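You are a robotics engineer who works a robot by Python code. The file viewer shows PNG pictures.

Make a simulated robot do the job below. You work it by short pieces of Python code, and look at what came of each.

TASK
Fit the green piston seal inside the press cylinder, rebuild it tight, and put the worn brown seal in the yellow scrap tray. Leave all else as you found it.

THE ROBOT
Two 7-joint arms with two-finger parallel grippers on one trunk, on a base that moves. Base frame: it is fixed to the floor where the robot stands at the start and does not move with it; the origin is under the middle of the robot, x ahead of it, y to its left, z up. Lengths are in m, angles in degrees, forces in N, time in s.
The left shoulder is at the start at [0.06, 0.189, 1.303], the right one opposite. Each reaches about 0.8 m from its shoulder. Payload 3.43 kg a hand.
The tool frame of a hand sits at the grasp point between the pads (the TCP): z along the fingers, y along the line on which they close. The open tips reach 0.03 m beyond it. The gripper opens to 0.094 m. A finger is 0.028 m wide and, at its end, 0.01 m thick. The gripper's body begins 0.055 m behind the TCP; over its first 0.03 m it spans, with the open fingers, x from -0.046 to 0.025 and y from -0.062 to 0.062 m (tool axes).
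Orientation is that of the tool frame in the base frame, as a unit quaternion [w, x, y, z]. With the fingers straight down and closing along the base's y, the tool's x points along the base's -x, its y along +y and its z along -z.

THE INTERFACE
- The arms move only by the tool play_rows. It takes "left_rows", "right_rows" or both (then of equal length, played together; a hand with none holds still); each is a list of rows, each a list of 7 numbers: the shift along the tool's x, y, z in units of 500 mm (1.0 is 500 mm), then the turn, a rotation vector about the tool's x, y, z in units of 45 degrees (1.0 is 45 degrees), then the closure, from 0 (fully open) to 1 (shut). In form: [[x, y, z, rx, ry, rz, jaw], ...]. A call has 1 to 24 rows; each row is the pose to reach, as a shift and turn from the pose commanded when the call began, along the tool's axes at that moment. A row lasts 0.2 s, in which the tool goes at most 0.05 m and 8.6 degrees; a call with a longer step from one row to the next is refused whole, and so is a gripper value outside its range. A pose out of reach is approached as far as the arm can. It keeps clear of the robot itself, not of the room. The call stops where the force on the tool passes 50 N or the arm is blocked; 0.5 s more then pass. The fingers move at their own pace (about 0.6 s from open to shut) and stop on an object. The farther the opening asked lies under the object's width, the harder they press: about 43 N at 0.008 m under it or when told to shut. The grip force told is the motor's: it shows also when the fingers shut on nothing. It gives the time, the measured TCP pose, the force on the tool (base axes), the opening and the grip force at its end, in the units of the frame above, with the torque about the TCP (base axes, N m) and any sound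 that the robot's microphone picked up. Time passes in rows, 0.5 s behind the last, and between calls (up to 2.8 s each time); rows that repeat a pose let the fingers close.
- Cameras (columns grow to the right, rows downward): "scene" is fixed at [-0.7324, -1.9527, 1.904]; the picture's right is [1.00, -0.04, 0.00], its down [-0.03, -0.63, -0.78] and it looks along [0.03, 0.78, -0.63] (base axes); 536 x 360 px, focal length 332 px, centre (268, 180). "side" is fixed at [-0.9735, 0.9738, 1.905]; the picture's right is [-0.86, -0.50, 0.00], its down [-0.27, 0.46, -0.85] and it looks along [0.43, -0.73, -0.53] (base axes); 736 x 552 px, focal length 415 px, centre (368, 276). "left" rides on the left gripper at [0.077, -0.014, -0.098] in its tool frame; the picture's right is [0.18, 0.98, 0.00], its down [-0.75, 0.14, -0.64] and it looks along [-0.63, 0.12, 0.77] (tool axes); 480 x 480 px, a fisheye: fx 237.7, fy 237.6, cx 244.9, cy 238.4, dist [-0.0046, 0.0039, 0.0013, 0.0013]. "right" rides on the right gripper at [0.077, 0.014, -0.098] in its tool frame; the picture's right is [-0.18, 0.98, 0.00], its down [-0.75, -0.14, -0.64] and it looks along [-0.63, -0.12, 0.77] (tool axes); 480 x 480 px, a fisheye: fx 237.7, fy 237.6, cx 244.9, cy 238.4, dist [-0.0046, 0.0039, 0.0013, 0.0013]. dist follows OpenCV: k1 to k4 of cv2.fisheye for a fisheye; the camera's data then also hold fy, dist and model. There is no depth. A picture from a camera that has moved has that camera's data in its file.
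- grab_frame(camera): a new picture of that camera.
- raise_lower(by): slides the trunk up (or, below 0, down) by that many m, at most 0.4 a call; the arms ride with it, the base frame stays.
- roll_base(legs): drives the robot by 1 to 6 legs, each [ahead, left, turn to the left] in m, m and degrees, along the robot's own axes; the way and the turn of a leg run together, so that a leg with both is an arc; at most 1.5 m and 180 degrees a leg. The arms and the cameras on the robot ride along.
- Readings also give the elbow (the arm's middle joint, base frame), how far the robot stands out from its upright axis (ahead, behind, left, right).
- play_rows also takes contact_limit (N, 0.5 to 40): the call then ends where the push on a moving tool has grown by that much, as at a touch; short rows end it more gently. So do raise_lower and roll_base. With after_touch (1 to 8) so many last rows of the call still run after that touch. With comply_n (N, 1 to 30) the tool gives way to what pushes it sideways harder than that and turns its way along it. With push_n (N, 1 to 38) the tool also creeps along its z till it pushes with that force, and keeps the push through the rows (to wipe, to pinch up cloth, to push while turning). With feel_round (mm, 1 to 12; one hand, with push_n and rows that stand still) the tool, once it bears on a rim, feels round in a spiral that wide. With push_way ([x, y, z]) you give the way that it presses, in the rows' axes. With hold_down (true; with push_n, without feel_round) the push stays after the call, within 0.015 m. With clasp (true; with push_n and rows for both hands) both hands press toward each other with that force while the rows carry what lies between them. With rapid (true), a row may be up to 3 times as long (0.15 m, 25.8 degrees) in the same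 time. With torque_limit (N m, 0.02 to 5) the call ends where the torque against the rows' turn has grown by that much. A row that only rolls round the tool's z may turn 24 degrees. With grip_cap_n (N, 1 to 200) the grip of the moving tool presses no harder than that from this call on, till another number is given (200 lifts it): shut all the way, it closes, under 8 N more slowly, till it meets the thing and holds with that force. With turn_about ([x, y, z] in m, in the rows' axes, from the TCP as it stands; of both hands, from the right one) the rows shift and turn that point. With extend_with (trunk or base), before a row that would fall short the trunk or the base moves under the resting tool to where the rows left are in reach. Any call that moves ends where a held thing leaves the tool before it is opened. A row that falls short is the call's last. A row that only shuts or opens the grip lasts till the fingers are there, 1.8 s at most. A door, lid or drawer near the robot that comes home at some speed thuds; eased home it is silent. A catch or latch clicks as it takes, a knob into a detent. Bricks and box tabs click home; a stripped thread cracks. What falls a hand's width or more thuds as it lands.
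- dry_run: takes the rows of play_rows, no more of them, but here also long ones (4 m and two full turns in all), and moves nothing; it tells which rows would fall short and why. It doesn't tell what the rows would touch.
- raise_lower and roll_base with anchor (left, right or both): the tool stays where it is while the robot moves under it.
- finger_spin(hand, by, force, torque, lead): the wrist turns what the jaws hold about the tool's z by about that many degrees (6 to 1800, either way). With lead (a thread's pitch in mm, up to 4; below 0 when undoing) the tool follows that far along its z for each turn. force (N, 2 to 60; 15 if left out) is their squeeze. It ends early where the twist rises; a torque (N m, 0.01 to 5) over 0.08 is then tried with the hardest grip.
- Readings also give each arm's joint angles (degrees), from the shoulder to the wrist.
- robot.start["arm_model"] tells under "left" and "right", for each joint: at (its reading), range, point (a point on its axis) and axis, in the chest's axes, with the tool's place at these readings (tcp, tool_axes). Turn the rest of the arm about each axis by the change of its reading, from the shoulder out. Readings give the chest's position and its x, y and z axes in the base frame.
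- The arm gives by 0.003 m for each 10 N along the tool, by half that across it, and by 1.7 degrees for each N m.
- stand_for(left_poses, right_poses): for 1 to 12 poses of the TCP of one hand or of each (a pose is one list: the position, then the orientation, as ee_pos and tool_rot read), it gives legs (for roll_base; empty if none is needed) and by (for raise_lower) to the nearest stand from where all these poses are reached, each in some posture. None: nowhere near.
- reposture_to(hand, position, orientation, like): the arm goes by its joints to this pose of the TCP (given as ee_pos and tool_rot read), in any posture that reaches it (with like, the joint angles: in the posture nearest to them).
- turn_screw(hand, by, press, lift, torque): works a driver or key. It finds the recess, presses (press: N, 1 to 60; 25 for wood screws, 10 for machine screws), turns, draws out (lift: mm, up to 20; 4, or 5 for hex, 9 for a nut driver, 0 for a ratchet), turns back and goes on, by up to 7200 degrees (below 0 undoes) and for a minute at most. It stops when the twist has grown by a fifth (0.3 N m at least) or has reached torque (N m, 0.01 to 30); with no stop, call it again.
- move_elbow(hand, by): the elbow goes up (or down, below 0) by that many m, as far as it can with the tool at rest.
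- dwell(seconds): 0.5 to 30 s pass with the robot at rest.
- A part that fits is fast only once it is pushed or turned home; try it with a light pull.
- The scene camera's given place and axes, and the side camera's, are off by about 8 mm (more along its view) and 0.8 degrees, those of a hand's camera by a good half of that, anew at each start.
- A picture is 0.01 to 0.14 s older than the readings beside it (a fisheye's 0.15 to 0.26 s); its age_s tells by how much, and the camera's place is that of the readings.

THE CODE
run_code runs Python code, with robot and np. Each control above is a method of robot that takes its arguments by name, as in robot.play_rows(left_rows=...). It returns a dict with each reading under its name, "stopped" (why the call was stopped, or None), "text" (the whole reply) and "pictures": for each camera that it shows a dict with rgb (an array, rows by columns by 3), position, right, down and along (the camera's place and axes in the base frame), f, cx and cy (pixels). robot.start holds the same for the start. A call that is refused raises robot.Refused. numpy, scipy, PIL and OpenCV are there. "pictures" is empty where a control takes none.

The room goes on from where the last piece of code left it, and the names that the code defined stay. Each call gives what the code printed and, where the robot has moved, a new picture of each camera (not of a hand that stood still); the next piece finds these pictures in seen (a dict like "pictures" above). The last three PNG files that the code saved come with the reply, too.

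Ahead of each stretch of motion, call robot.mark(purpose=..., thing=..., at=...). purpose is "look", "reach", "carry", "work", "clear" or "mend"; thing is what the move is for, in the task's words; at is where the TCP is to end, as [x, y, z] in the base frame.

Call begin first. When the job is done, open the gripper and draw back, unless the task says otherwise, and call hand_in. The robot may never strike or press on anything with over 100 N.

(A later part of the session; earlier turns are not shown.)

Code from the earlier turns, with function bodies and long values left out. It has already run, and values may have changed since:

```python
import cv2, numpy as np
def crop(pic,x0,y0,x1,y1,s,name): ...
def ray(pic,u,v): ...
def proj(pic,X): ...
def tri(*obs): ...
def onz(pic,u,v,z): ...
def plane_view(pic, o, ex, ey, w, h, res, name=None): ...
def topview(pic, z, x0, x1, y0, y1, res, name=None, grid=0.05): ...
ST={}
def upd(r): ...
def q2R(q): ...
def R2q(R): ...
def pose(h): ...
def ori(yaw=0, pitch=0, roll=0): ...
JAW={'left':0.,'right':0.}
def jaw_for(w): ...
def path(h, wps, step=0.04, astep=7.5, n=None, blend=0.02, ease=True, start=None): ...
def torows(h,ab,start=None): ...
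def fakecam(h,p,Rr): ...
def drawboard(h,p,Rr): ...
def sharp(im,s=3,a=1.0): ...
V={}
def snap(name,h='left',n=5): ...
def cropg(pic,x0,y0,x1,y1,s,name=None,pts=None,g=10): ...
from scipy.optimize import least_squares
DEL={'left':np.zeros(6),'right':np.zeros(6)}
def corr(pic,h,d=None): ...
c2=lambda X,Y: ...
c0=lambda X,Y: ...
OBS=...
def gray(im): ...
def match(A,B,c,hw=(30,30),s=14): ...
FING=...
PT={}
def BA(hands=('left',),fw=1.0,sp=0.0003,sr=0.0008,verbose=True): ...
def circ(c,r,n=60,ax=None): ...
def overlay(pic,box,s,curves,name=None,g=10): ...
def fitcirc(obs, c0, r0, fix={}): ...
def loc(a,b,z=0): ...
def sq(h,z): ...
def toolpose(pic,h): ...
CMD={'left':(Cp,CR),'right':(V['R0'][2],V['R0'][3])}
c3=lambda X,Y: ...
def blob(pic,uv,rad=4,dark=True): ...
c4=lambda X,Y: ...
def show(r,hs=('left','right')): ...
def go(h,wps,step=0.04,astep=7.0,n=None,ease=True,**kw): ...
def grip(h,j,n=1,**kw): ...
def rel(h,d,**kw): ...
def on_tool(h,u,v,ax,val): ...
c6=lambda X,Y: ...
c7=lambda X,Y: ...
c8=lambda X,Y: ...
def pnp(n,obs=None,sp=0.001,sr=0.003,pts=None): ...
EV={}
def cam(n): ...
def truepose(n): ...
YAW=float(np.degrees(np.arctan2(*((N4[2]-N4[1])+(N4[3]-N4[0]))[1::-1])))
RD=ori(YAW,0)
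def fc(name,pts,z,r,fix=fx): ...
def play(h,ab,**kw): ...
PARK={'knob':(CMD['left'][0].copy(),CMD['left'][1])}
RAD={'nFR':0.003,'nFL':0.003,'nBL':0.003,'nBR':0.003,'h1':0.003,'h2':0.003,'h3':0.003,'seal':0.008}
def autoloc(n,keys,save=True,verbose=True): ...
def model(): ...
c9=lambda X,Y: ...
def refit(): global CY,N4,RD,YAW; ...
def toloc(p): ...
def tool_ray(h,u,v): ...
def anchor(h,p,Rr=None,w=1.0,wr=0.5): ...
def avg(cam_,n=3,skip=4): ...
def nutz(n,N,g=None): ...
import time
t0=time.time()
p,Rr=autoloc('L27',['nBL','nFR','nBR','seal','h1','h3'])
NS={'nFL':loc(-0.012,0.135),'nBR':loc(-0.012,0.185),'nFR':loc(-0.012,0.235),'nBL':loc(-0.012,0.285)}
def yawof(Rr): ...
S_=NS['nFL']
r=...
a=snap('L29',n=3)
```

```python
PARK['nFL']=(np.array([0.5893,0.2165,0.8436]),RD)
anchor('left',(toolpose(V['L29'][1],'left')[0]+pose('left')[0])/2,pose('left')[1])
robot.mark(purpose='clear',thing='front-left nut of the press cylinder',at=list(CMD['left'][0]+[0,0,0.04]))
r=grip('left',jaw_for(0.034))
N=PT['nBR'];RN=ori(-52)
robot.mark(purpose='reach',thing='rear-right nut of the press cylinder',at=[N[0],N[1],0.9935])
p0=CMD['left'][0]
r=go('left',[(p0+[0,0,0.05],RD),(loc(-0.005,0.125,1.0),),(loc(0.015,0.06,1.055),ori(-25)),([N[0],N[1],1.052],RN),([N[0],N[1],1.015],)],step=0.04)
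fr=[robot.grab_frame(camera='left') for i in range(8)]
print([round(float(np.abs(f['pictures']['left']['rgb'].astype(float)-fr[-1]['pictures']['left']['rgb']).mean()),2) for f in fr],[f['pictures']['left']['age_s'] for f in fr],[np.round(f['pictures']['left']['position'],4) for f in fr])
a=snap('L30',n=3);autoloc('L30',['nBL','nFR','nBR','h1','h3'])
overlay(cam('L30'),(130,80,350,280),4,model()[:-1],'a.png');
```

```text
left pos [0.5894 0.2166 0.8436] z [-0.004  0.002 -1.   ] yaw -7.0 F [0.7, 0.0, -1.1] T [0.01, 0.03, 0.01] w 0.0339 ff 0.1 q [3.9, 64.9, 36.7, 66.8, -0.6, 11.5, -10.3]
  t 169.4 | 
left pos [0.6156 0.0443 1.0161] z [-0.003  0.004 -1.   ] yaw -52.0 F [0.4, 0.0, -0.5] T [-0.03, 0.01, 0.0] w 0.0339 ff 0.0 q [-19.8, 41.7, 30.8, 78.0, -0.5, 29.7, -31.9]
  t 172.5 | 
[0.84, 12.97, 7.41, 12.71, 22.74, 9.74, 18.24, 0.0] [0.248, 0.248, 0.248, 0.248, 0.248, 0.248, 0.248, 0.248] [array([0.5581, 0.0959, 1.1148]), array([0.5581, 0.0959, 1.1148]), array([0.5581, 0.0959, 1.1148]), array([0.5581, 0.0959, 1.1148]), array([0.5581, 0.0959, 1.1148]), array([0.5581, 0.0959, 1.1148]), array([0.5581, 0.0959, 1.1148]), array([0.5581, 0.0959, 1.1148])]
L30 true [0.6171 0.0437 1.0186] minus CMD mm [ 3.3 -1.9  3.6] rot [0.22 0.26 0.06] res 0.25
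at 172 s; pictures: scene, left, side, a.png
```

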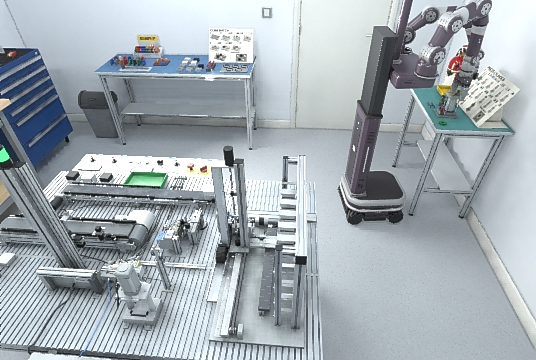

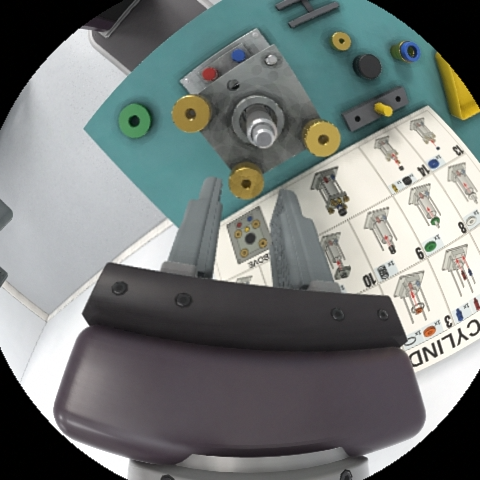

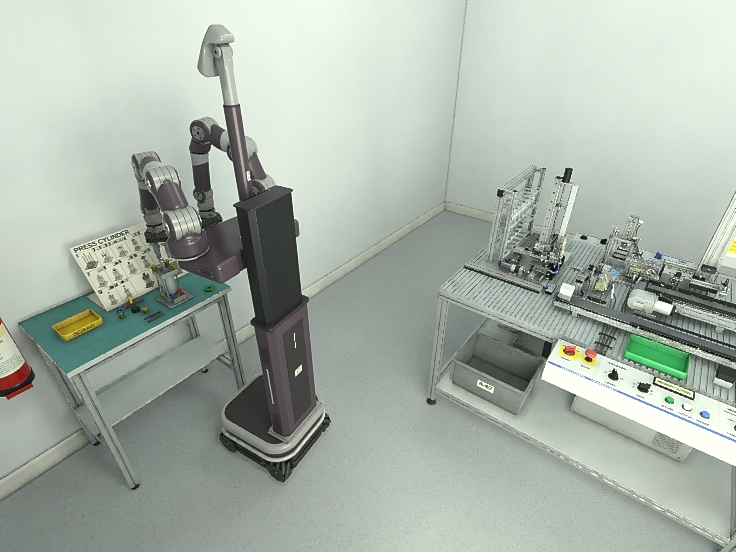

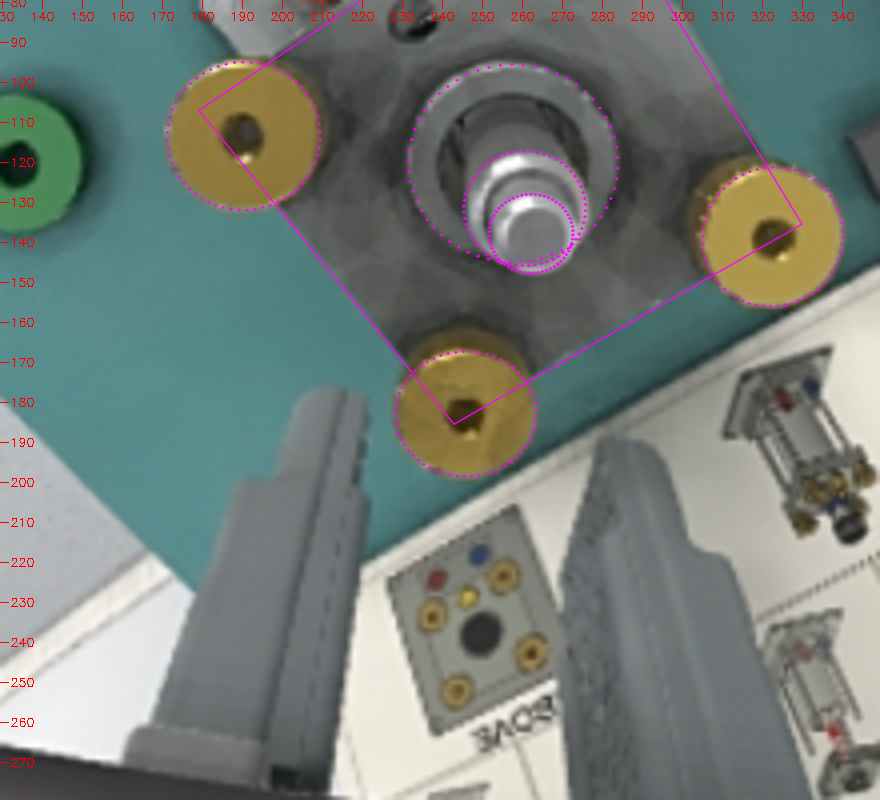

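```python
def avg(cam_,n=3):
    ps=[robot.grab_frame(camera=cam_)['pictures'][cam_] for i in range(n)]
    d=dict(ps[-1]); d['rgb']=np.mean([p['rgb'].astype(float) for p in ps],0).round().astype(np.uint8); return d
def snap(name,h='left',n=4,settle=False):
    if settle: upd(robot.dwell(seconds=0.5))
    pic=avg(h,n); V[name]=(h,pic,*pose(h)); EV.pop(name,None); return pic
a=snap('L30',settle=True);autoloc('L30',['nBL','nFR','nBR','h1','h3','seal']);print(pose('left')[0],toolpose(a,'left')[0])
STALE={'L1':0.002,'L2':0.002,'L3':0.002,'L8':0.002,'L10':0.002,'L14':0.002,'L16':0.002,'L28':0.003,'L4':0.0012}
import inspect
def BA(hands=('left',),fw=1.0,sp=0.0007,sr=0.002,verbose=True):
    keys=[k for k in OBS if len([n for n in OBS[k] if V[n][0] in hands])>1]
    vs=sorted({n for k in keys for n in OBS[k] if V[n][0] in hands})
    X0=[PT[k] if k in PT else tri(*[(cam(n),*uv) for n,uv in OBS[k].items() if n in vs])[0] for k in keys]
    nh=len(hands)
    x0=np.r_[np.concatenate([DEL[h] for h in hands]),np.zeros(6*len(vs)),np.ravel(X0)]
    SG=np.array([np.r_[[STALE.get(n,sp)]*3,[sr*(1.5 if n in STALE else 1)]*3] for n in vs])
    IDX=[[j for j,k in enumerate(keys) if n in OBS[k]] for n in vs];UV=[np.array([OBS[keys[j]][n] for j in idx]) for n,idx in zip(vs,IDX)]
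    def f(x):
        D={h:x[6*i:6*i+6] for i,h in enumerate(hands)};E=x[6*nh:6*nh+6*len(vs)].reshape(-1,6);X=x[6*nh+6*len(vs):].reshape(-1,3)
        res=[]
        for i,n in enumerate(vs):
            c=corr(V[n][1],V[n][0],D[V[n][0]]+E[i]); res.append(((proj(c,X[IDX[i]])-UV[i])/0.35).ravel())
        for h in hands:
            res.append(D[h]/np.r_[[0.003]*3,[0.006]*3])
            if fw and h in FING:
                n=h[0].upper()+'0';c=corr(V[n][1],h,D[h])
                for t,uv in FING[h]: res.append(fw*(proj(c,V[n][2]+V[n][3].apply(t))-uv)/1.0)
        res.append((E/SG).ravel())
        return np.concatenate(res)
    s=least_squares(f,x0,x_scale=0.001,loss='soft_l1',max_nfev=25)
    cov=np.linalg.inv(s.jac.T@s.jac)
    for i,h in enumerate(hands):
        DEL[h]=s.x[6*i:6*i+6]; print(h,np.round(DEL[h][:3]*1000,2),np.round(np.degrees(DEL[h][3:]),2),'sd',np.round(np.sqrt(np.diag(cov))[6*i:6*i+6]*1000,2))
    for i,n in enumerate(vs): EV[n]=s.x[6*nh+6*i:6*nh+6*i+6]
    X=s.x[6*nh+6*len(vs):].reshape(-1,3)
    for k,x in zip(keys,X): PT[k]=x
    print('rms',np.sqrt(np.mean(s.fun**2)))
    if verbose:
        for k in keys:
            if not k[1].isdigit() or k[0]!='b': print(k,np.round(PT[k],4))
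    return s
s=BA();refit()
for n in ('L6','L7','L13','L18','L25','L26','L27','L30'): print(n,np.round(truepose(n)[0],4),np.round((truepose(n)[0]-toolpose(V[n][1],'left')[0])*1000,1),np.round((truepose(n)[0]-V[n][2])*1000,1))
for uv in[(172.7,171.8),(324.2,197.5)]: print(on_tool('left',*uv,0,0.014))
for uv in[(171.5,210),(310.5,230.5)]: print(on_tool('left',*uv,0,-0.014))
```

```text
L30 true [0.6164 0.0448 1.016 ] minus CMD mm [ 2.6 -0.8  1. ] rot [0.19 0.18 0.07] res 0.4
[0.6157 0.0442 1.0162] [0.6167412  0.04510379 1.01591387]
left [-0.44  0.85  2.27] [ 0.54 -0.24  0.05] sd [0.32 0.46 0.7  1.18 1.96 2.25]
rms 0.506472648851583
nFR [0.5538 0.0529 0.9691]
nFL [0.5614 0.1125 0.969 ]
nBL [0.6208 0.1048 0.9692]
yel [0.5588 0.0825 0.9732]
bR [0.5126 0.0372 0.8049]
bL [0.5245 0.1386 0.8052]
red [0.5319 0.0682 0.8575]
blue [0.5364 0.1034 0.8466]
seal [ 0.4937 -0.0515  0.8055]
h2 [0.695  0.2117 0.8099]
h3 [0.6993 0.2472 0.8103]
nBR [0.6131 0.0457 0.9697]
bBL [0.6382 0.1236 0.8046]
h1 [0.6903 0.1759 0.81  ]
[0.58730474 0.07899283 0.96925232] -7.183757377914457 [0.0598, 0.0601, 0.0599, 0.0597]
L6 [0.6188 0.1759 1.0008] [-0.9 -0.5  1.5] [ 0.6 -0.9 -0.1]
L7 [0.6178 0.1766 1.0004] [ 1.5 -0.7  0.2] [ 1.9 -0.1 -2.3]
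L13 [0.588  0.079  0.9924] [0.6 0.4 0.7] [ 0.2 -0.4 -1.3]
L18 [0.5585 0.0822 0.9953] [-0.2 -0.1  0.4] [ 0.9  0.6 -0.8]
L25 [0.5614 0.1125 0.9935] [-0.1  0.3 -1.1] [ 1.7 -0.2 -1.4]
L26 [0.5616 0.1136 0.9971] [ 0.5 -0.1 -0.5] [ 0.7 -0.8 -0.8]
L27 [0.5627 0.1112 1.0017] [0.4 0.2 0.5] [ 0.9 -0.3 -1.7]
L30 [0.6164 0.0446 1.0158] [-0.4 -0.5 -0.1] [ 0.7  0.4 -0.4]
[ 0.014      -0.04741364  0.02960792]
[0.014      0.04659622 0.02889248]
[-0.014      -0.04793714  0.0303748 ]
[-0.014       0.04751044  0.03071854]
at 173 s; pictures: scene, side
```

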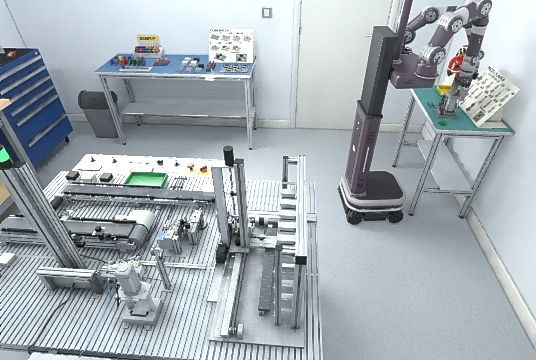

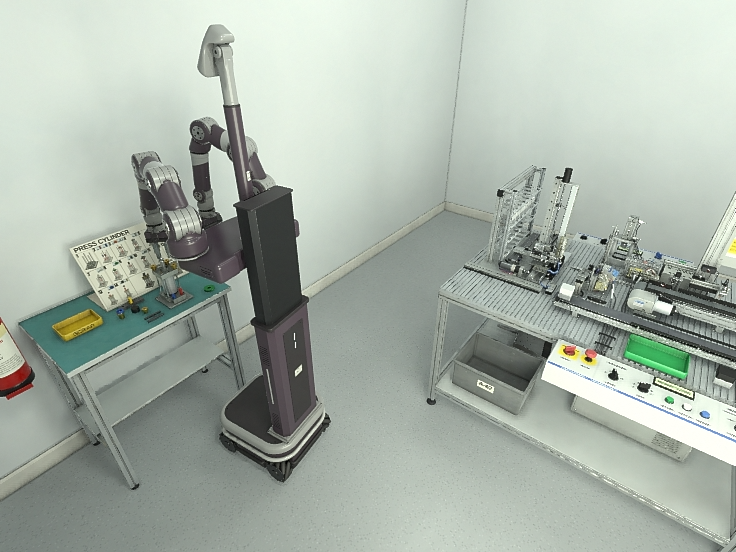

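```python
p,Rr=truepose('L30');anchor('left',p,Rr,wr=0.7)
N=PT['nBR']
r=go('left',[([N[0],N[1],1.005],RN),([N[0],N[1],0.9932],RN)],step=0.009)
a=snap('L31',settle=True);p,Rr=autoloc('L31',['nBL','nFR','nBR','h1','h3','seal']);print(ST.get('left_mean force'),p-N)
def undo(name,tag):
    robot.mark(purpose='work',thing=name+' nut of the press cylinder',at=list(pose('left')[0]+[0,0,0.008]))
    tot=0
    for i in range(3):
        r=upd(robot.finger_spin(hand='left',by=-1800,force=20,torque=0.6,lead=-1.0));show(r,('left',))
        CMD['left']=pose('left')
        if 'stopped' in r['text']: break
    JAW['left']=1.0 if 'still held' in r['text'] else jaw_for(ST['left_gripper_width'])
    a=snap(tag);cropg(a,130,80,350,280,4,'a.png');return r
if np.linalg.norm((p-N)[:2])<0.0012 and abs(p[2]-0.9932)<0.0012: r=undo('rear-right','L32')
```

```text
left pos [0.6107 0.0449 0.9944] z [ 0.005 -0.004 -1.   ] yaw -52.1 F [-0.7, 0.0, 0.1] T [0.0, 0.04, -0.01] w 0.0339 ff 0.1 q [-19.8, 43.8, 32.2, 77.5, 0.2, 26.2, -32.5]
  t 174.2 | 
L31 true [0.6117 0.045  0.9932] minus CMD mm [-1.4 -0.6  0. ] rot [-0.22 -0.09  0.03] res 0.19
[-0.22, 0.16, 0.03] [-0.00142599 -0.00063442  0.02355123]
at 175 s; pictures: scene, left, side
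```

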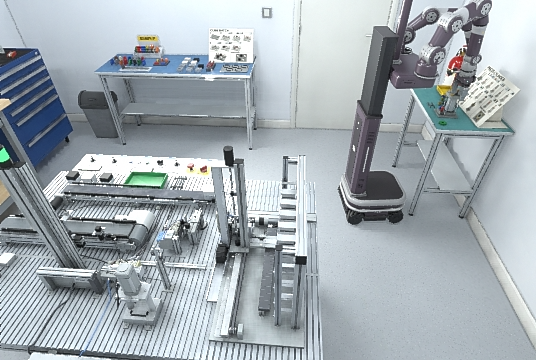

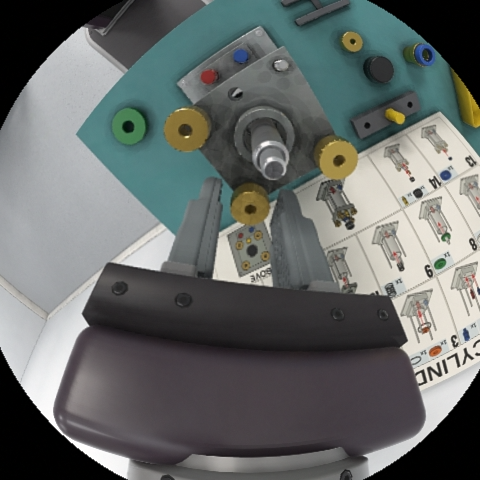

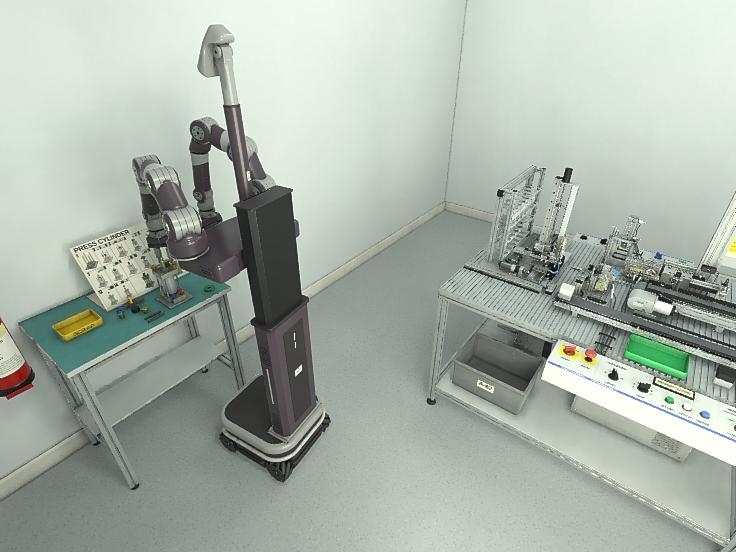

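```python
r=rel('left',[0.0011,0.0005,0],n=1)
r=undo('rear-right','L32')
```

```text
left pos [0.6128 0.0455 0.9936] z [ 0.005 -0.004 -1.   ] yaw -52.1 F [0.2, 0.6, 0.2] T [-0.02, 0.0, -0.02] w 0.0339 ff 0.1 q [-19.6, 43.9, 32.1, 77.3, 0.2, 26.3, -32.7]
  t 175.1 | 
left pos [0.6134 0.0452 0.9983] z [-0.005  0.007 -1.   ] yaw 127.6 F [-0.3, -0.2, -0.5] T [0.0, 0.0, 0.06] w 0.0358 ff 0.0 q [-19.9, 43.2, 33.2, 75.7, -0.7, 28.3, 148.1]
  t 243.4 | fingers rolled: -1080.0 ; strokes: 7
left pos [0.6132 0.0468 1.0048] z [-0.005  0.003 -1.   ] yaw 127.7 F [0.4, 0.2, -0.4] T [-0.02, -0.02, 0.0] w 0.0228 ff 17.1 q [-19.6, 42.3, 32.7, 76.5, -0.2, 28.9, 147.3]
  t 282.0 | fingers rolled: -540.0 ; strokes: 4 ; stopped: it has come off its thread and is still held
at 282 s; pictures: scene, left, side, a.png
```

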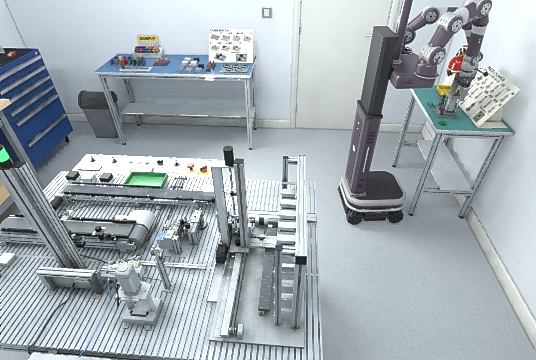

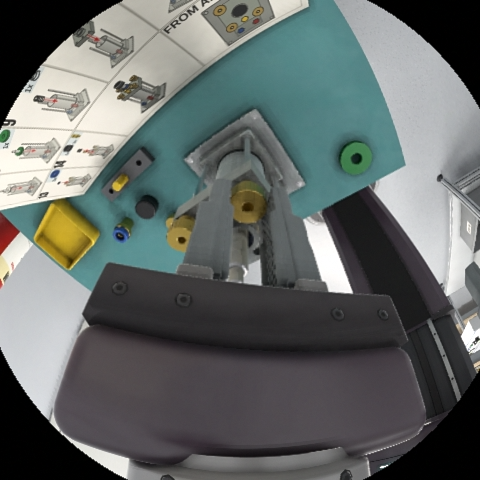

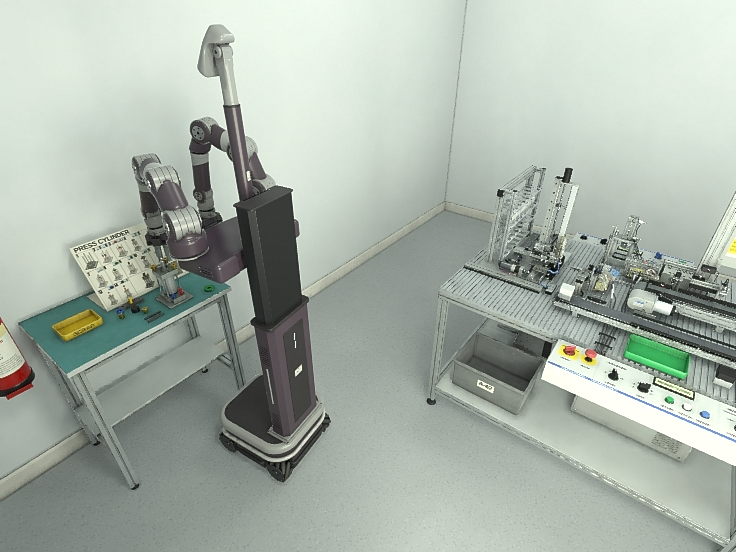

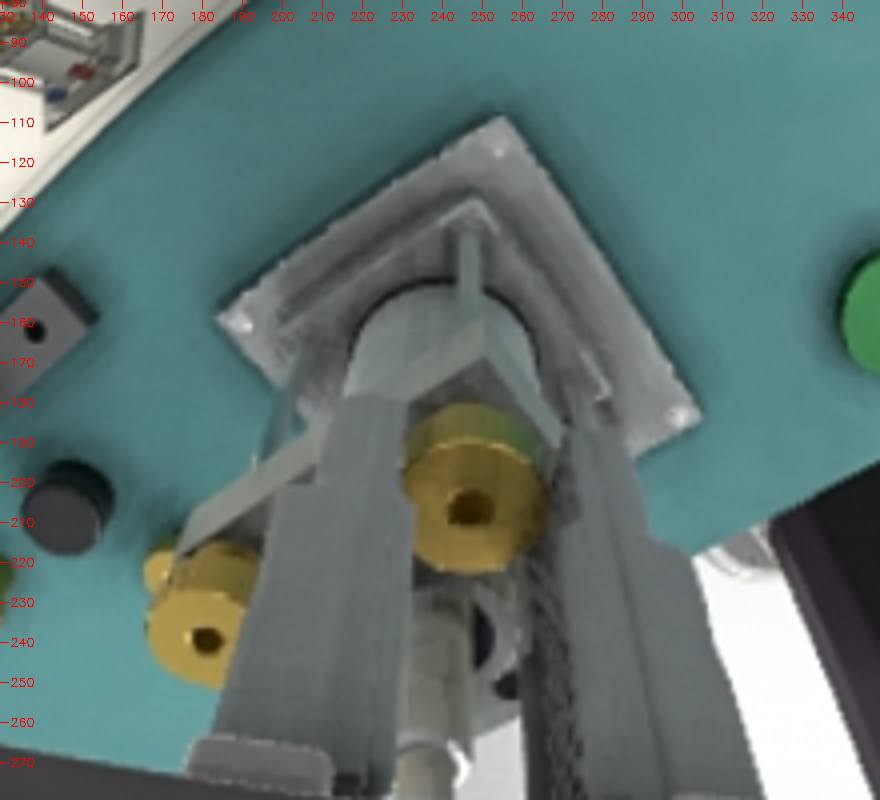

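```python
def park_nut(key,name,over=1.066):
    S_=NS[key];p,Rr=CMD['left'];y0=yawof(Rr)
    robot.mark(purpose='carry',thing=name+' nut of the press cylinder',at=[S_[0],S_[1],0.844])
    l0=toloc(p);l1=toloc(S_)
    mid=lambda f,z:loc(l0[0]+f*(l1[0]-l0[0]),l0[1]+f*(l1[1]-l0[1]),z)
    yy=lambda f:ori(y0+f*(YAW-y0))
    ab=path('left',[(p+[0,0,0.024],ori(y0))],step=0.012,start=CMD['left'],ease=False)
    ab+=path('left',[(mid(0.05,over),yy(0.1)),(mid(0.55,over),yy(0.5)),(mid(0.95,1.0),yy(0.82)),([S_[0],S_[1],0.92],yy(1)),([S_[0],S_[1],0.856],)],step=0.04,astep=8,start=ab[-1][:2])
    r=play('left',ab,grip_cap_n=20);show(r,('left',))
    if not r['stopped']: r=rel('left',[0,0,-0.021],n=7,ease=False,contact_limit=2.5)
    return r
r=park_nut('nBR','rear-right')
a=snap('L33');cropg(a,130,80,350,280,4,'a.png');
```

```text
left pos [0.5963 0.2628 0.8573] z [ 0.  0. -1.] yaw -7.2 F [0.1, 0.3, 0.2] T [-0.01, -0.02, -0.03] w 0.0228 ff 16.3 q [10.8, 63.3, 36.7, 65.5, 0.1, 14.3, -18.1]
  t 287.2 | 
left pos [0.5986 0.2643 0.846 ] z [-0.002  0.    -1.   ] yaw -7.2 F [-0.3, -0.4, 0.5] T [0.0, 0.01, 0.03] w 0.0228 ff 16.6 q [10.8, 66.0, 35.9, 63.3, 0.2, 14.7, -18.1]
  t 288.8 | stopped in row 6 (left hand): the force on the tool changed by as much as was asked; the commanded pose now lies on the row's line, as far along as the tool got
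at 289 s; pictures: scene, left, side, a.png
```

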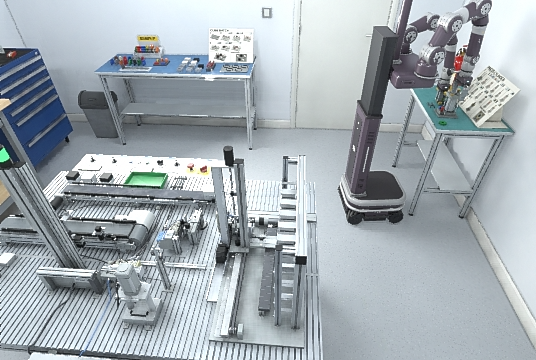

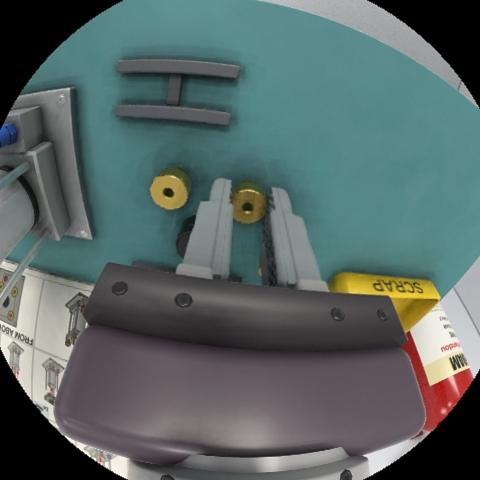

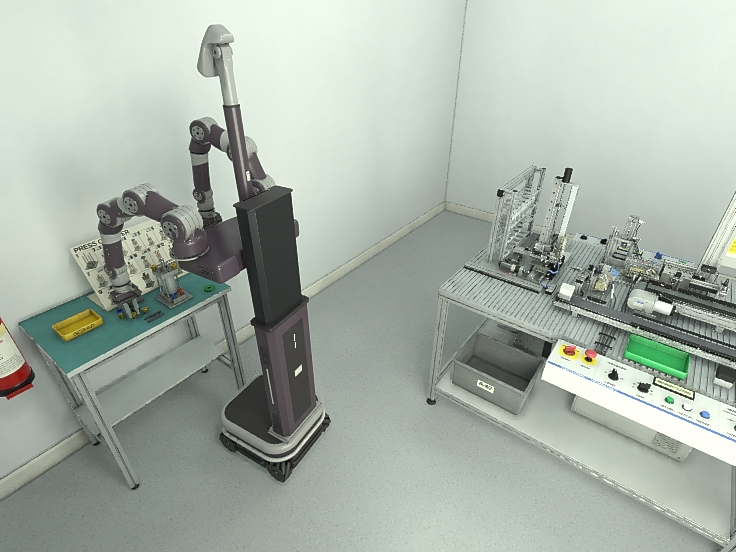

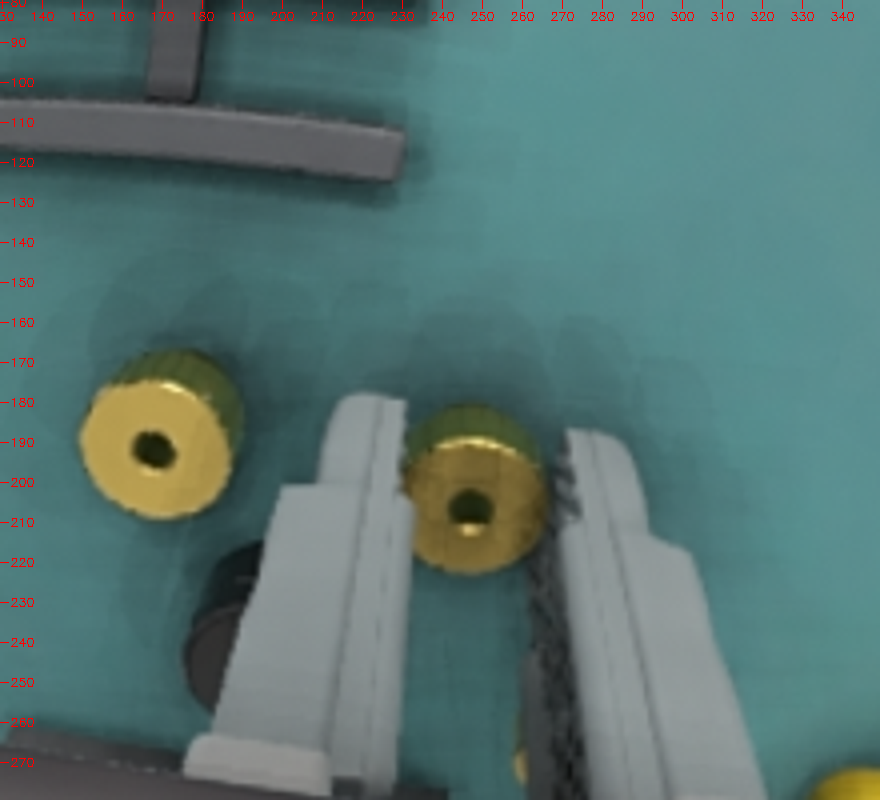

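```python
PARK['nBR']=(CMD['left'][0].copy(),RD);print(CMD['left'][0],toolpose(V['L33'][1],'left')[0])
N=PT['nFR']
ab=[(np.array([0.59,0.2,1.05]),RD,0.6),(np.array([N[0],N[1],1.05]),RN,0.6)]+[(np.array([N[0],N[1],0.993]),ori(y),0.6) for y in range(-52,131,15)]
print(robot.dry_run(left_rows=torows('left',ab,CMD['left']))['text'])
```

```text
[0.59853742 0.2642136  0.84595   ] [0.59834798 0.26520186 0.84436968]
every row is in reach
at 289 s; pictures: scene, side
```

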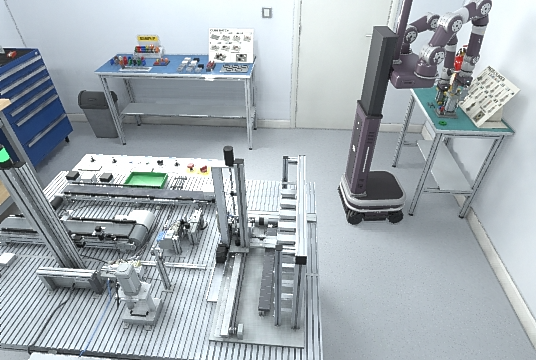

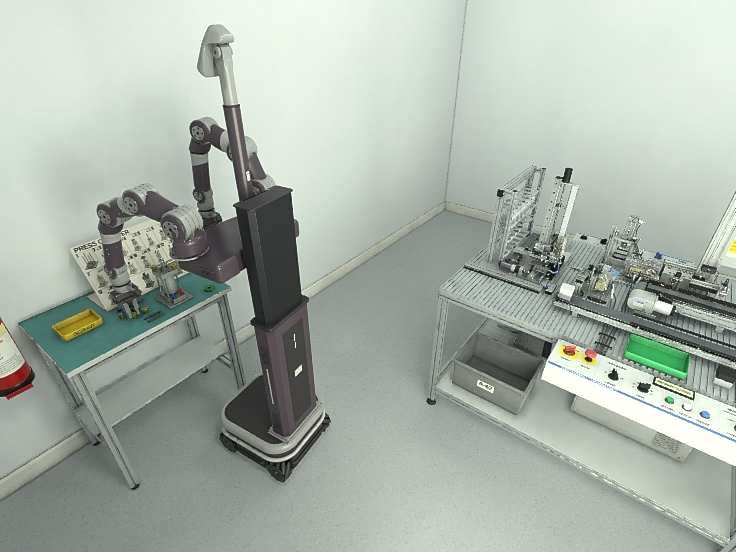

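```python
def play2(abL,abR,**kw):
    n=max(len(abL),len(abR));abL=abL+[abL[-1]]*(n-len(abL));abR=abR+[abR[-1]]*(n-len(abR))
    for i in range(0,n,24):
        l,r_=abL[i:i+24],abR[i:i+24]
        r=upd(robot.play_rows(left_rows=torows('left',l,CMD['left']),right_rows=torows('right',r_,CMD['right']),**kw))
        for h,q in(('left',l),('right',r_)):
            JAW[h]=q[-1][2];CMD[h]=pose(h) if r['stopped'] else (q[-1][0],q[-1][1])
        if r['stopped']: break
    show(r);return r
robot.mark(purpose='clear',thing='rear-right nut of the press cylinder',at=list(CMD['left'][0]+[0,0,0.04]))
r=grip('left',jaw_for(0.034))
robot.mark(purpose='reach',thing='front-right nut of the press cylinder',at=[N[0],N[1],0.9932])
p0=CMD['left'][0]
abL=path('left',[(p0+[0,0,0.055],RD),(loc(-0.02,0.15,1.0),),(loc(-0.035,0.06,1.055),ori(-25)),([N[0],N[1],1.052],RN),([N[0],N[1],1.012],)],step=0.04,start=CMD['left'])
abR=path('right',[(CMD['right'][0]+[0,-0.04,0],)],n=6,start=CMD['right'])
r=play2(abL,abR)
a=snap('L34',settle=True);p,Rr=autoloc('L34',['nBL','nFR','h1','h3','seal']);print(p-N)
overlay(cam('L34'),(130,80,350,280),4,model()[:-1],'a.png');
```

```text
left pos [0.5984 0.2643 0.8459] z [-0.002  0.    -1.   ] yaw -7.2 F [0.6, -1.0, 0.6] T [0.01, 0.0, 0.01] w 0.0336 ff 0.1 q [10.8, 66.0, 36.0, 63.3, 0.2, 14.7, -18.1]
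  t 289.7 | 
left pos [0.5529 0.0524 1.0116] z [-0.002  0.001 -1.   ] yaw -51.7 F [0.3, 0.7, -0.4] T [-0.01, 0.02, 0.0] w 0.0336 ff 0.1 q [-21.9, 32.0, 39.0, 89.2, -0.1, 19.7, -29.8]
right pos [ 0.4764 -0.1605  1.0526] z [-0.002 -0.    -1.   ] yaw 0.1 F [0.0, -0.6, 1.0] T [-0.01, 0.02, 0.02] w 0.094 ff 0.0 q [-5.9, 19.0, 34.8, 119.3, -0.2, 7.0, 6.2]
  t 293.4 | 
L34 true [0.5542 0.0514 1.0106] minus CMD mm [ 0.4 -1.5 -1.4] rot [0.03 0.24 0.28] res 0.12
[ 0.00037219 -0.00150057  0.04153765]
at 294 s; pictures: scene, right, left, side, a.png
```

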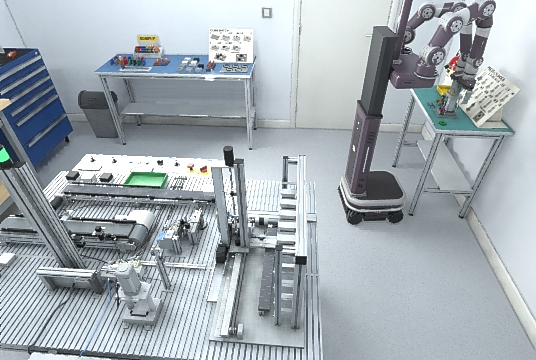

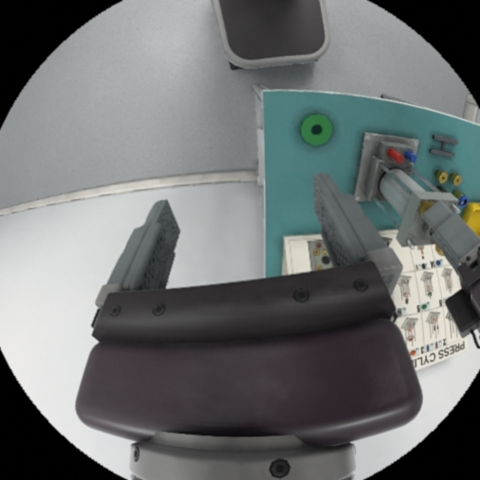

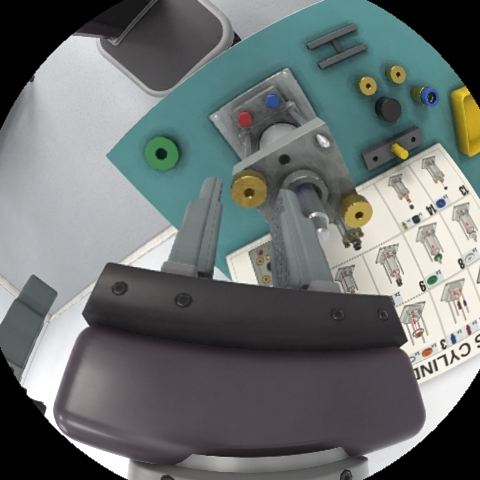

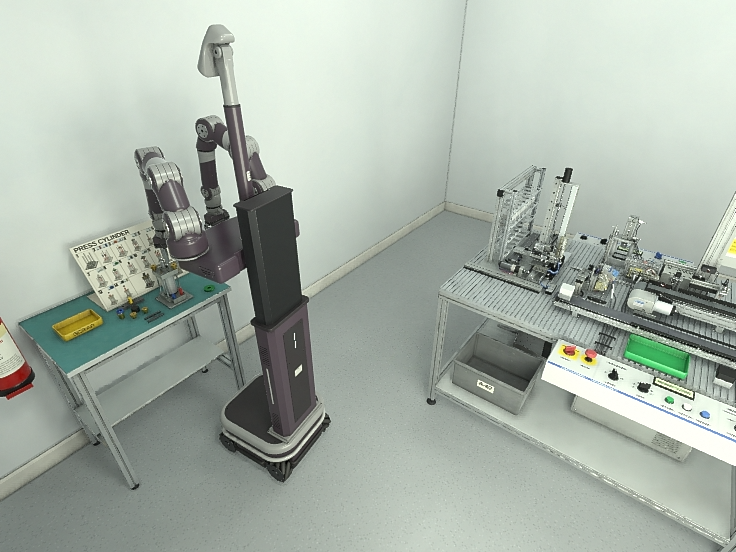

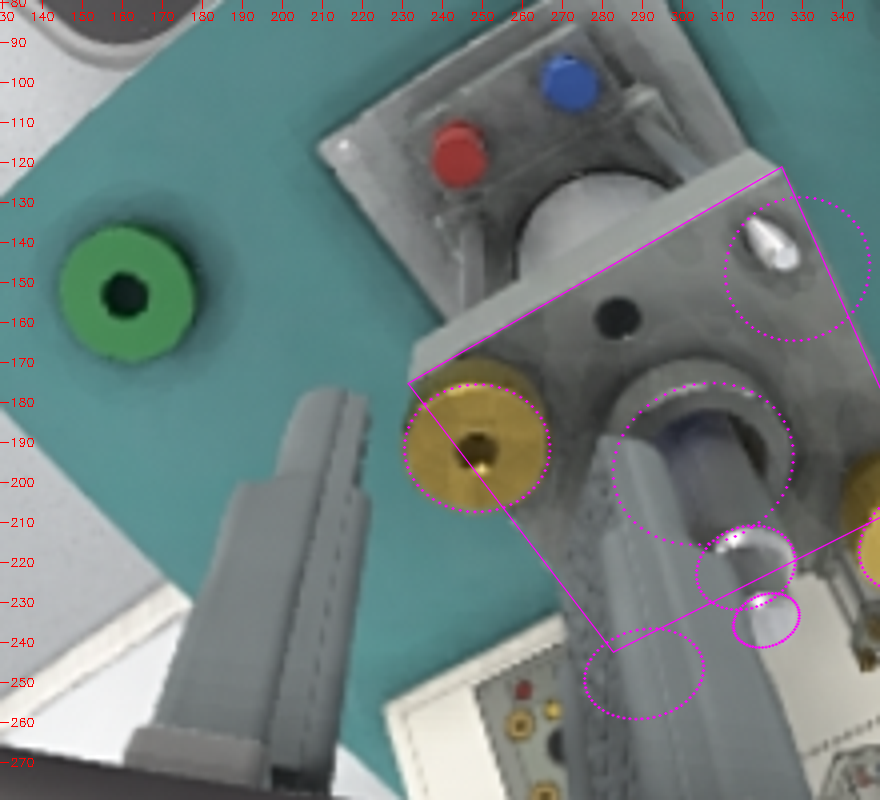

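```python
snap('R3','right')
anchor('left',p,Rr,w=0.9,wr=0.6)
r=go('left',[([N[0],N[1],1.003],RN),([N[0],N[1],0.9933],RN)],step=0.009)
a=snap('L35',settle=True);p,Rr=autoloc('L35',['nBL','nFR','h1','h3','seal']);print(ST.get('left_mean force'),p-N)
if np.linalg.norm((p-N)[:2])<0.0014 and abs(p[2]-0.9932)<0.0012 and abs(ST['left_mean force'][2])<1: r=undo('front-right','L36')
```

```text
left pos [0.5545 0.0532 0.993 ] z [-0.002  0.001 -1.   ] yaw -52.2 F [0.4, 0.1, -0.6] T [-0.01, 0.01, -0.01] w 0.0336 ff 0.1 q [-21.7, 34.8, 39.7, 87.5, -0.1, 18.0, -30.6]
  t 294.9 | 
L35 true [0.5539 0.0534 0.9928] minus CMD mm [ 0.1  0.4 -0.5] rot [ 0.04  0.25 -0.18] res 0.23
[-0.2, 0.43, -0.16] [5.87623080e-05 4.20031860e-04 2.37557834e-02]
left pos [0.5526 0.0542 0.9972] z [-0.011  0.005 -1.   ] yaw 128.6 F [0.3, 0.4, 0.1] T [0.01, 0.05, -0.02] w 0.0356 ff 0.1 q [-21.6, 35.0, 38.3, 88.4, 0.2, 18.9, 149.9]
  t 363.4 | fingers rolled: -1080.0 ; strokes: 7
left pos [0.5547 0.0538 1.0029] z [-0.019 -0.002 -1.   ] yaw 128.3 F [-0.3, -0.2, -0.2] T [0.0, -0.02, 0.01] w 0.0222 ff 43.1 q [-21.3, 34.9, 37.2, 88.9, 1.7, 19.9, 147.8]
  t 424.2 | fingers rolled: -720.0 ; strokes: 7 ; stopped: it has come off its thread and is still held
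at 424 s; pictures: scene, left, side, a.png
```

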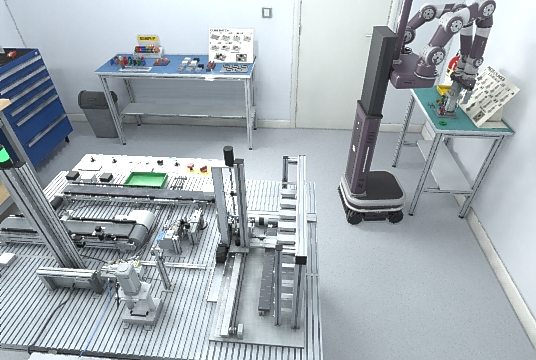

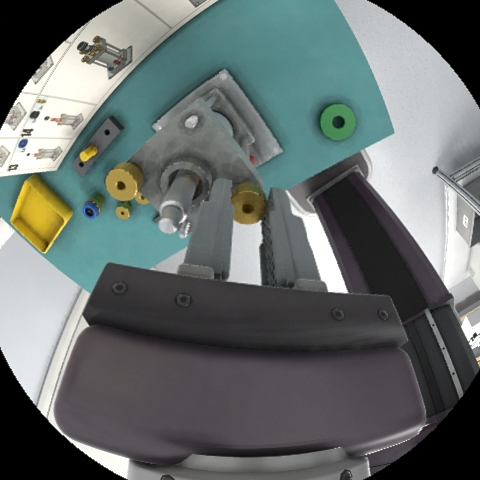

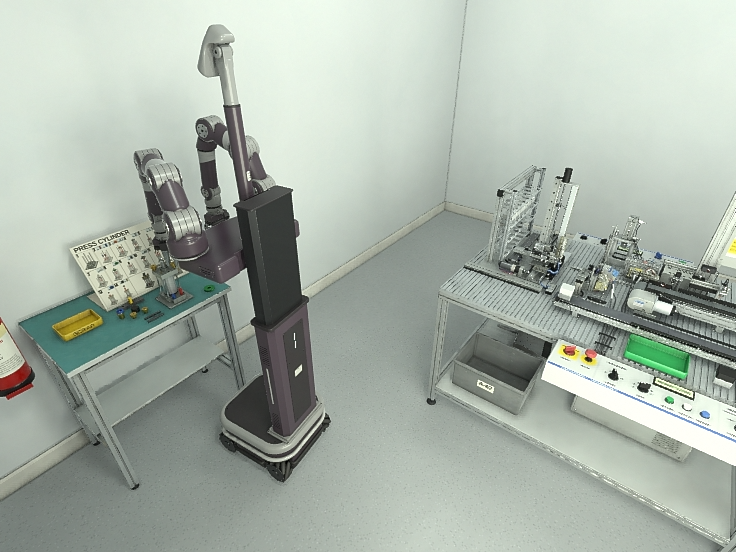

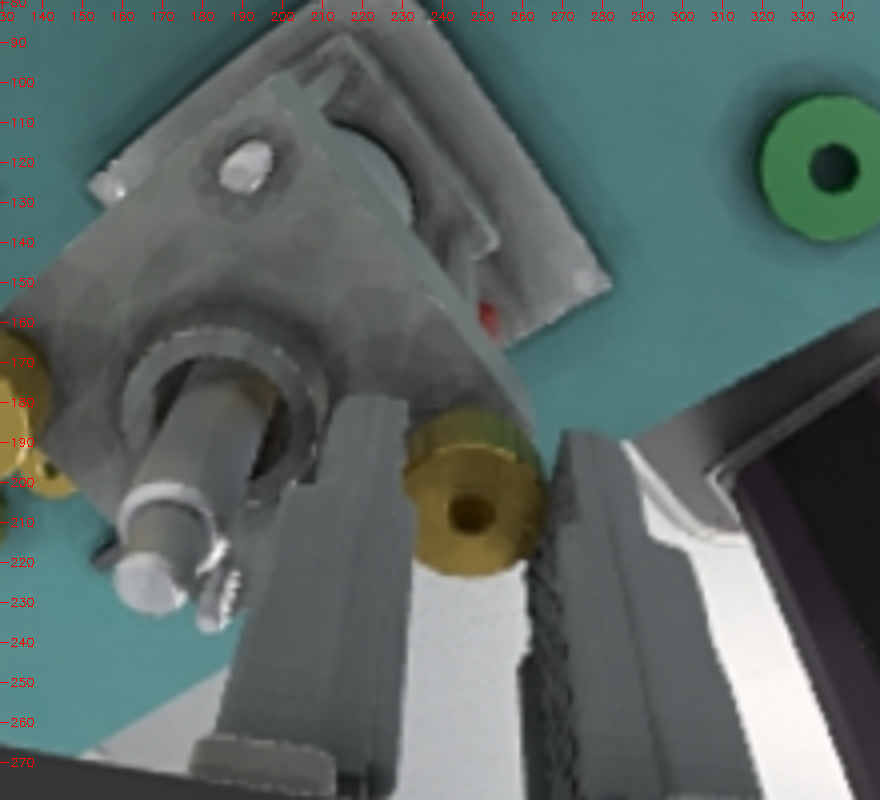

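```python
r=park_nut('nFR','front-right')
a=snap('L37');cropg(a,130,80,350,280,4,'a.png');
```

```text
left pos [0.6055 0.3133 0.8564] z [ 0.002 -0.002 -1.   ] yaw -7.3 F [-0.4, 0.5, -0.6] T [-0.01, -0.01, 0.0] w 0.0224 ff 22.6 q [17.4, 66.9, 32.5, 62.5, 0.7, 18.0, -25.6]
  t 430.0 | 
left pos [0.6054 0.3125 0.8441] z [-0.    -0.002 -1.   ] yaw -7.3 F [0.1, -0.6, 0.1] T [0.03, 0.02, 0.0] w 0.0224 ff 22.7 q [17.4, 69.4, 32.0, 60.6, 0.7, 17.9, -25.6]
  t 431.7 | stopped in row 6 (left hand): the force on the tool changed by as much as was asked; the commanded pose now lies on the row's line, as far along as the tool got
at 432 s; pictures: scene, left, side, a.png
```

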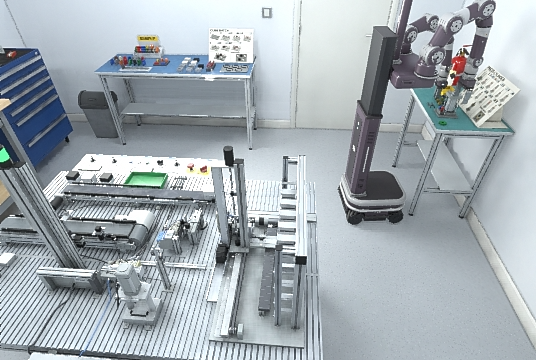

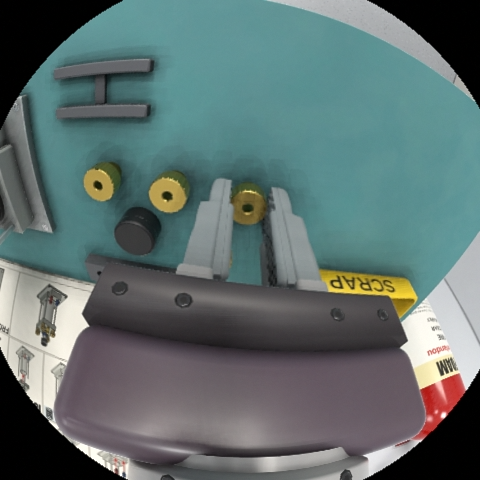

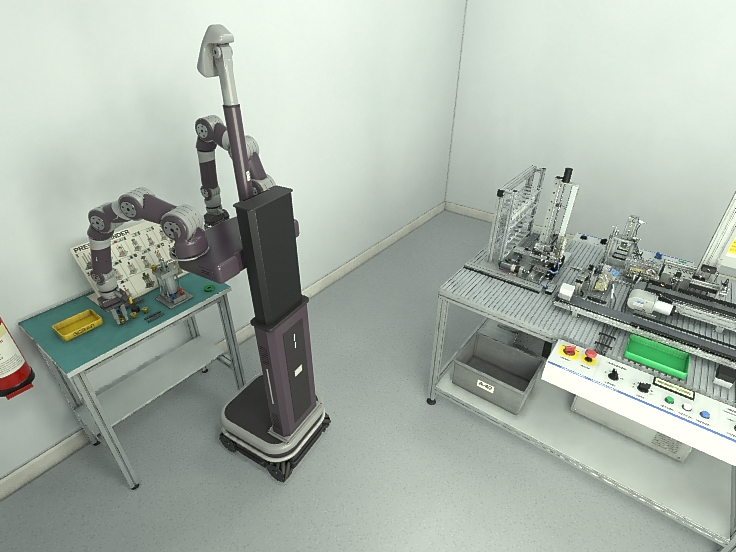

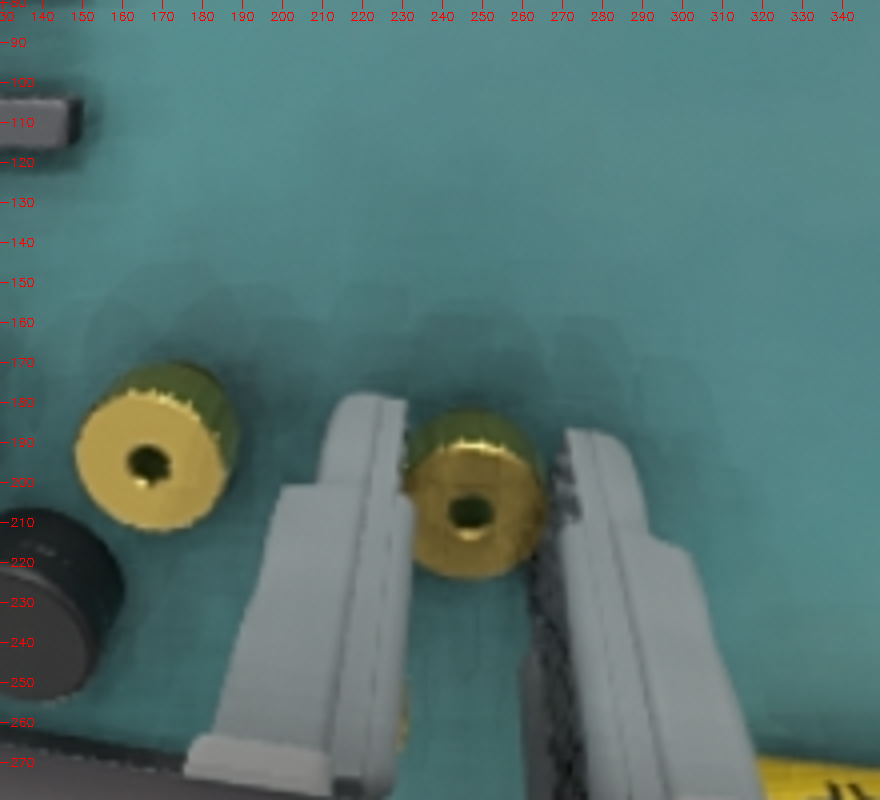

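```python
PARK['nFR']=(CMD['left'][0].copy(),RD);print(CMD['left'][0],toolpose(V['L37'][1],'left')[0])
PT['ph']=loc(-0.029,0,0.9477);RAD['ph']=0.0042
OBS['ph']={n:blob(V[n][1],proj(cam(n),PT['ph']),8) for n in('L25','L34','L35')}
PT['ph'],e=tri(*[(cam(n),*uv) for n,uv in OBS['ph'].items()]);print(toloc(PT['ph']),e)
robot.mark(purpose='clear',thing='front-right nut of the press cylinder',at=list(CMD['left'][0]+[0,0,0.04]))
r=grip('left',jaw_for(0.034))
N=PT['nBL']
robot.mark(purpose='reach',thing='rear-left nut of the press cylinder',at=[N[0],N[1],0.9932])
p0=CMD['left'][0]
r=go('left',[(p0+[0,0,0.06],RD),(loc(0.005,0.18,1.0),),(loc(0.03,0.08,1.052),ori(-30)),([N[0],N[1],1.048],RN),([N[0],N[1],1.012],)],step=0.04)
a=snap('L38',settle=True);p,Rr=autoloc('L38',['nBL','ph','h1','h3']);print(p-N)
overlay(cam('L38'),(130,80,350,280),4,model()[:-1],'a.png');
```

```text
[0.60466481 0.31383673 0.84415   ] [0.60676175 0.31355745 0.84446449]
[-2.92953543e-02 -2.03548896e-05  9.48704186e-01] [0.0004, 0.0002, 0.0002]
left pos [0.6053 0.313  0.844 ] z [-0.    -0.002 -1.   ] yaw -7.3 F [0.1, -0.1, 1.1] T [0.01, -0.03, -0.03] w 0.0336 ff 0.1 q [17.5, 69.5, 32.0, 60.5, 0.7, 18.0, -25.7]
  t 432.2 | 
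left pos [0.6212 0.1029 1.0116] z [-0.002  0.001 -1.   ] yaw -51.8 F [-0.1, -0.2, 0.4] T [0.01, 0.02, 0.02] w 0.0336 ff 0.1 q [-11.9, 40.1, 32.6, 80.0, -0.1, 27.3, -40.1]
  t 435.4 | 
L38 true [0.6215 0.1035 1.012 ] minus CMD mm [ 0.6 -1.3  0. ] rot [0.04 0.18 0.1 ] res 0.45
[ 0.00062491 -0.00130456  0.04280593]
at 436 s; pictures: scene, left, side, a.png
```

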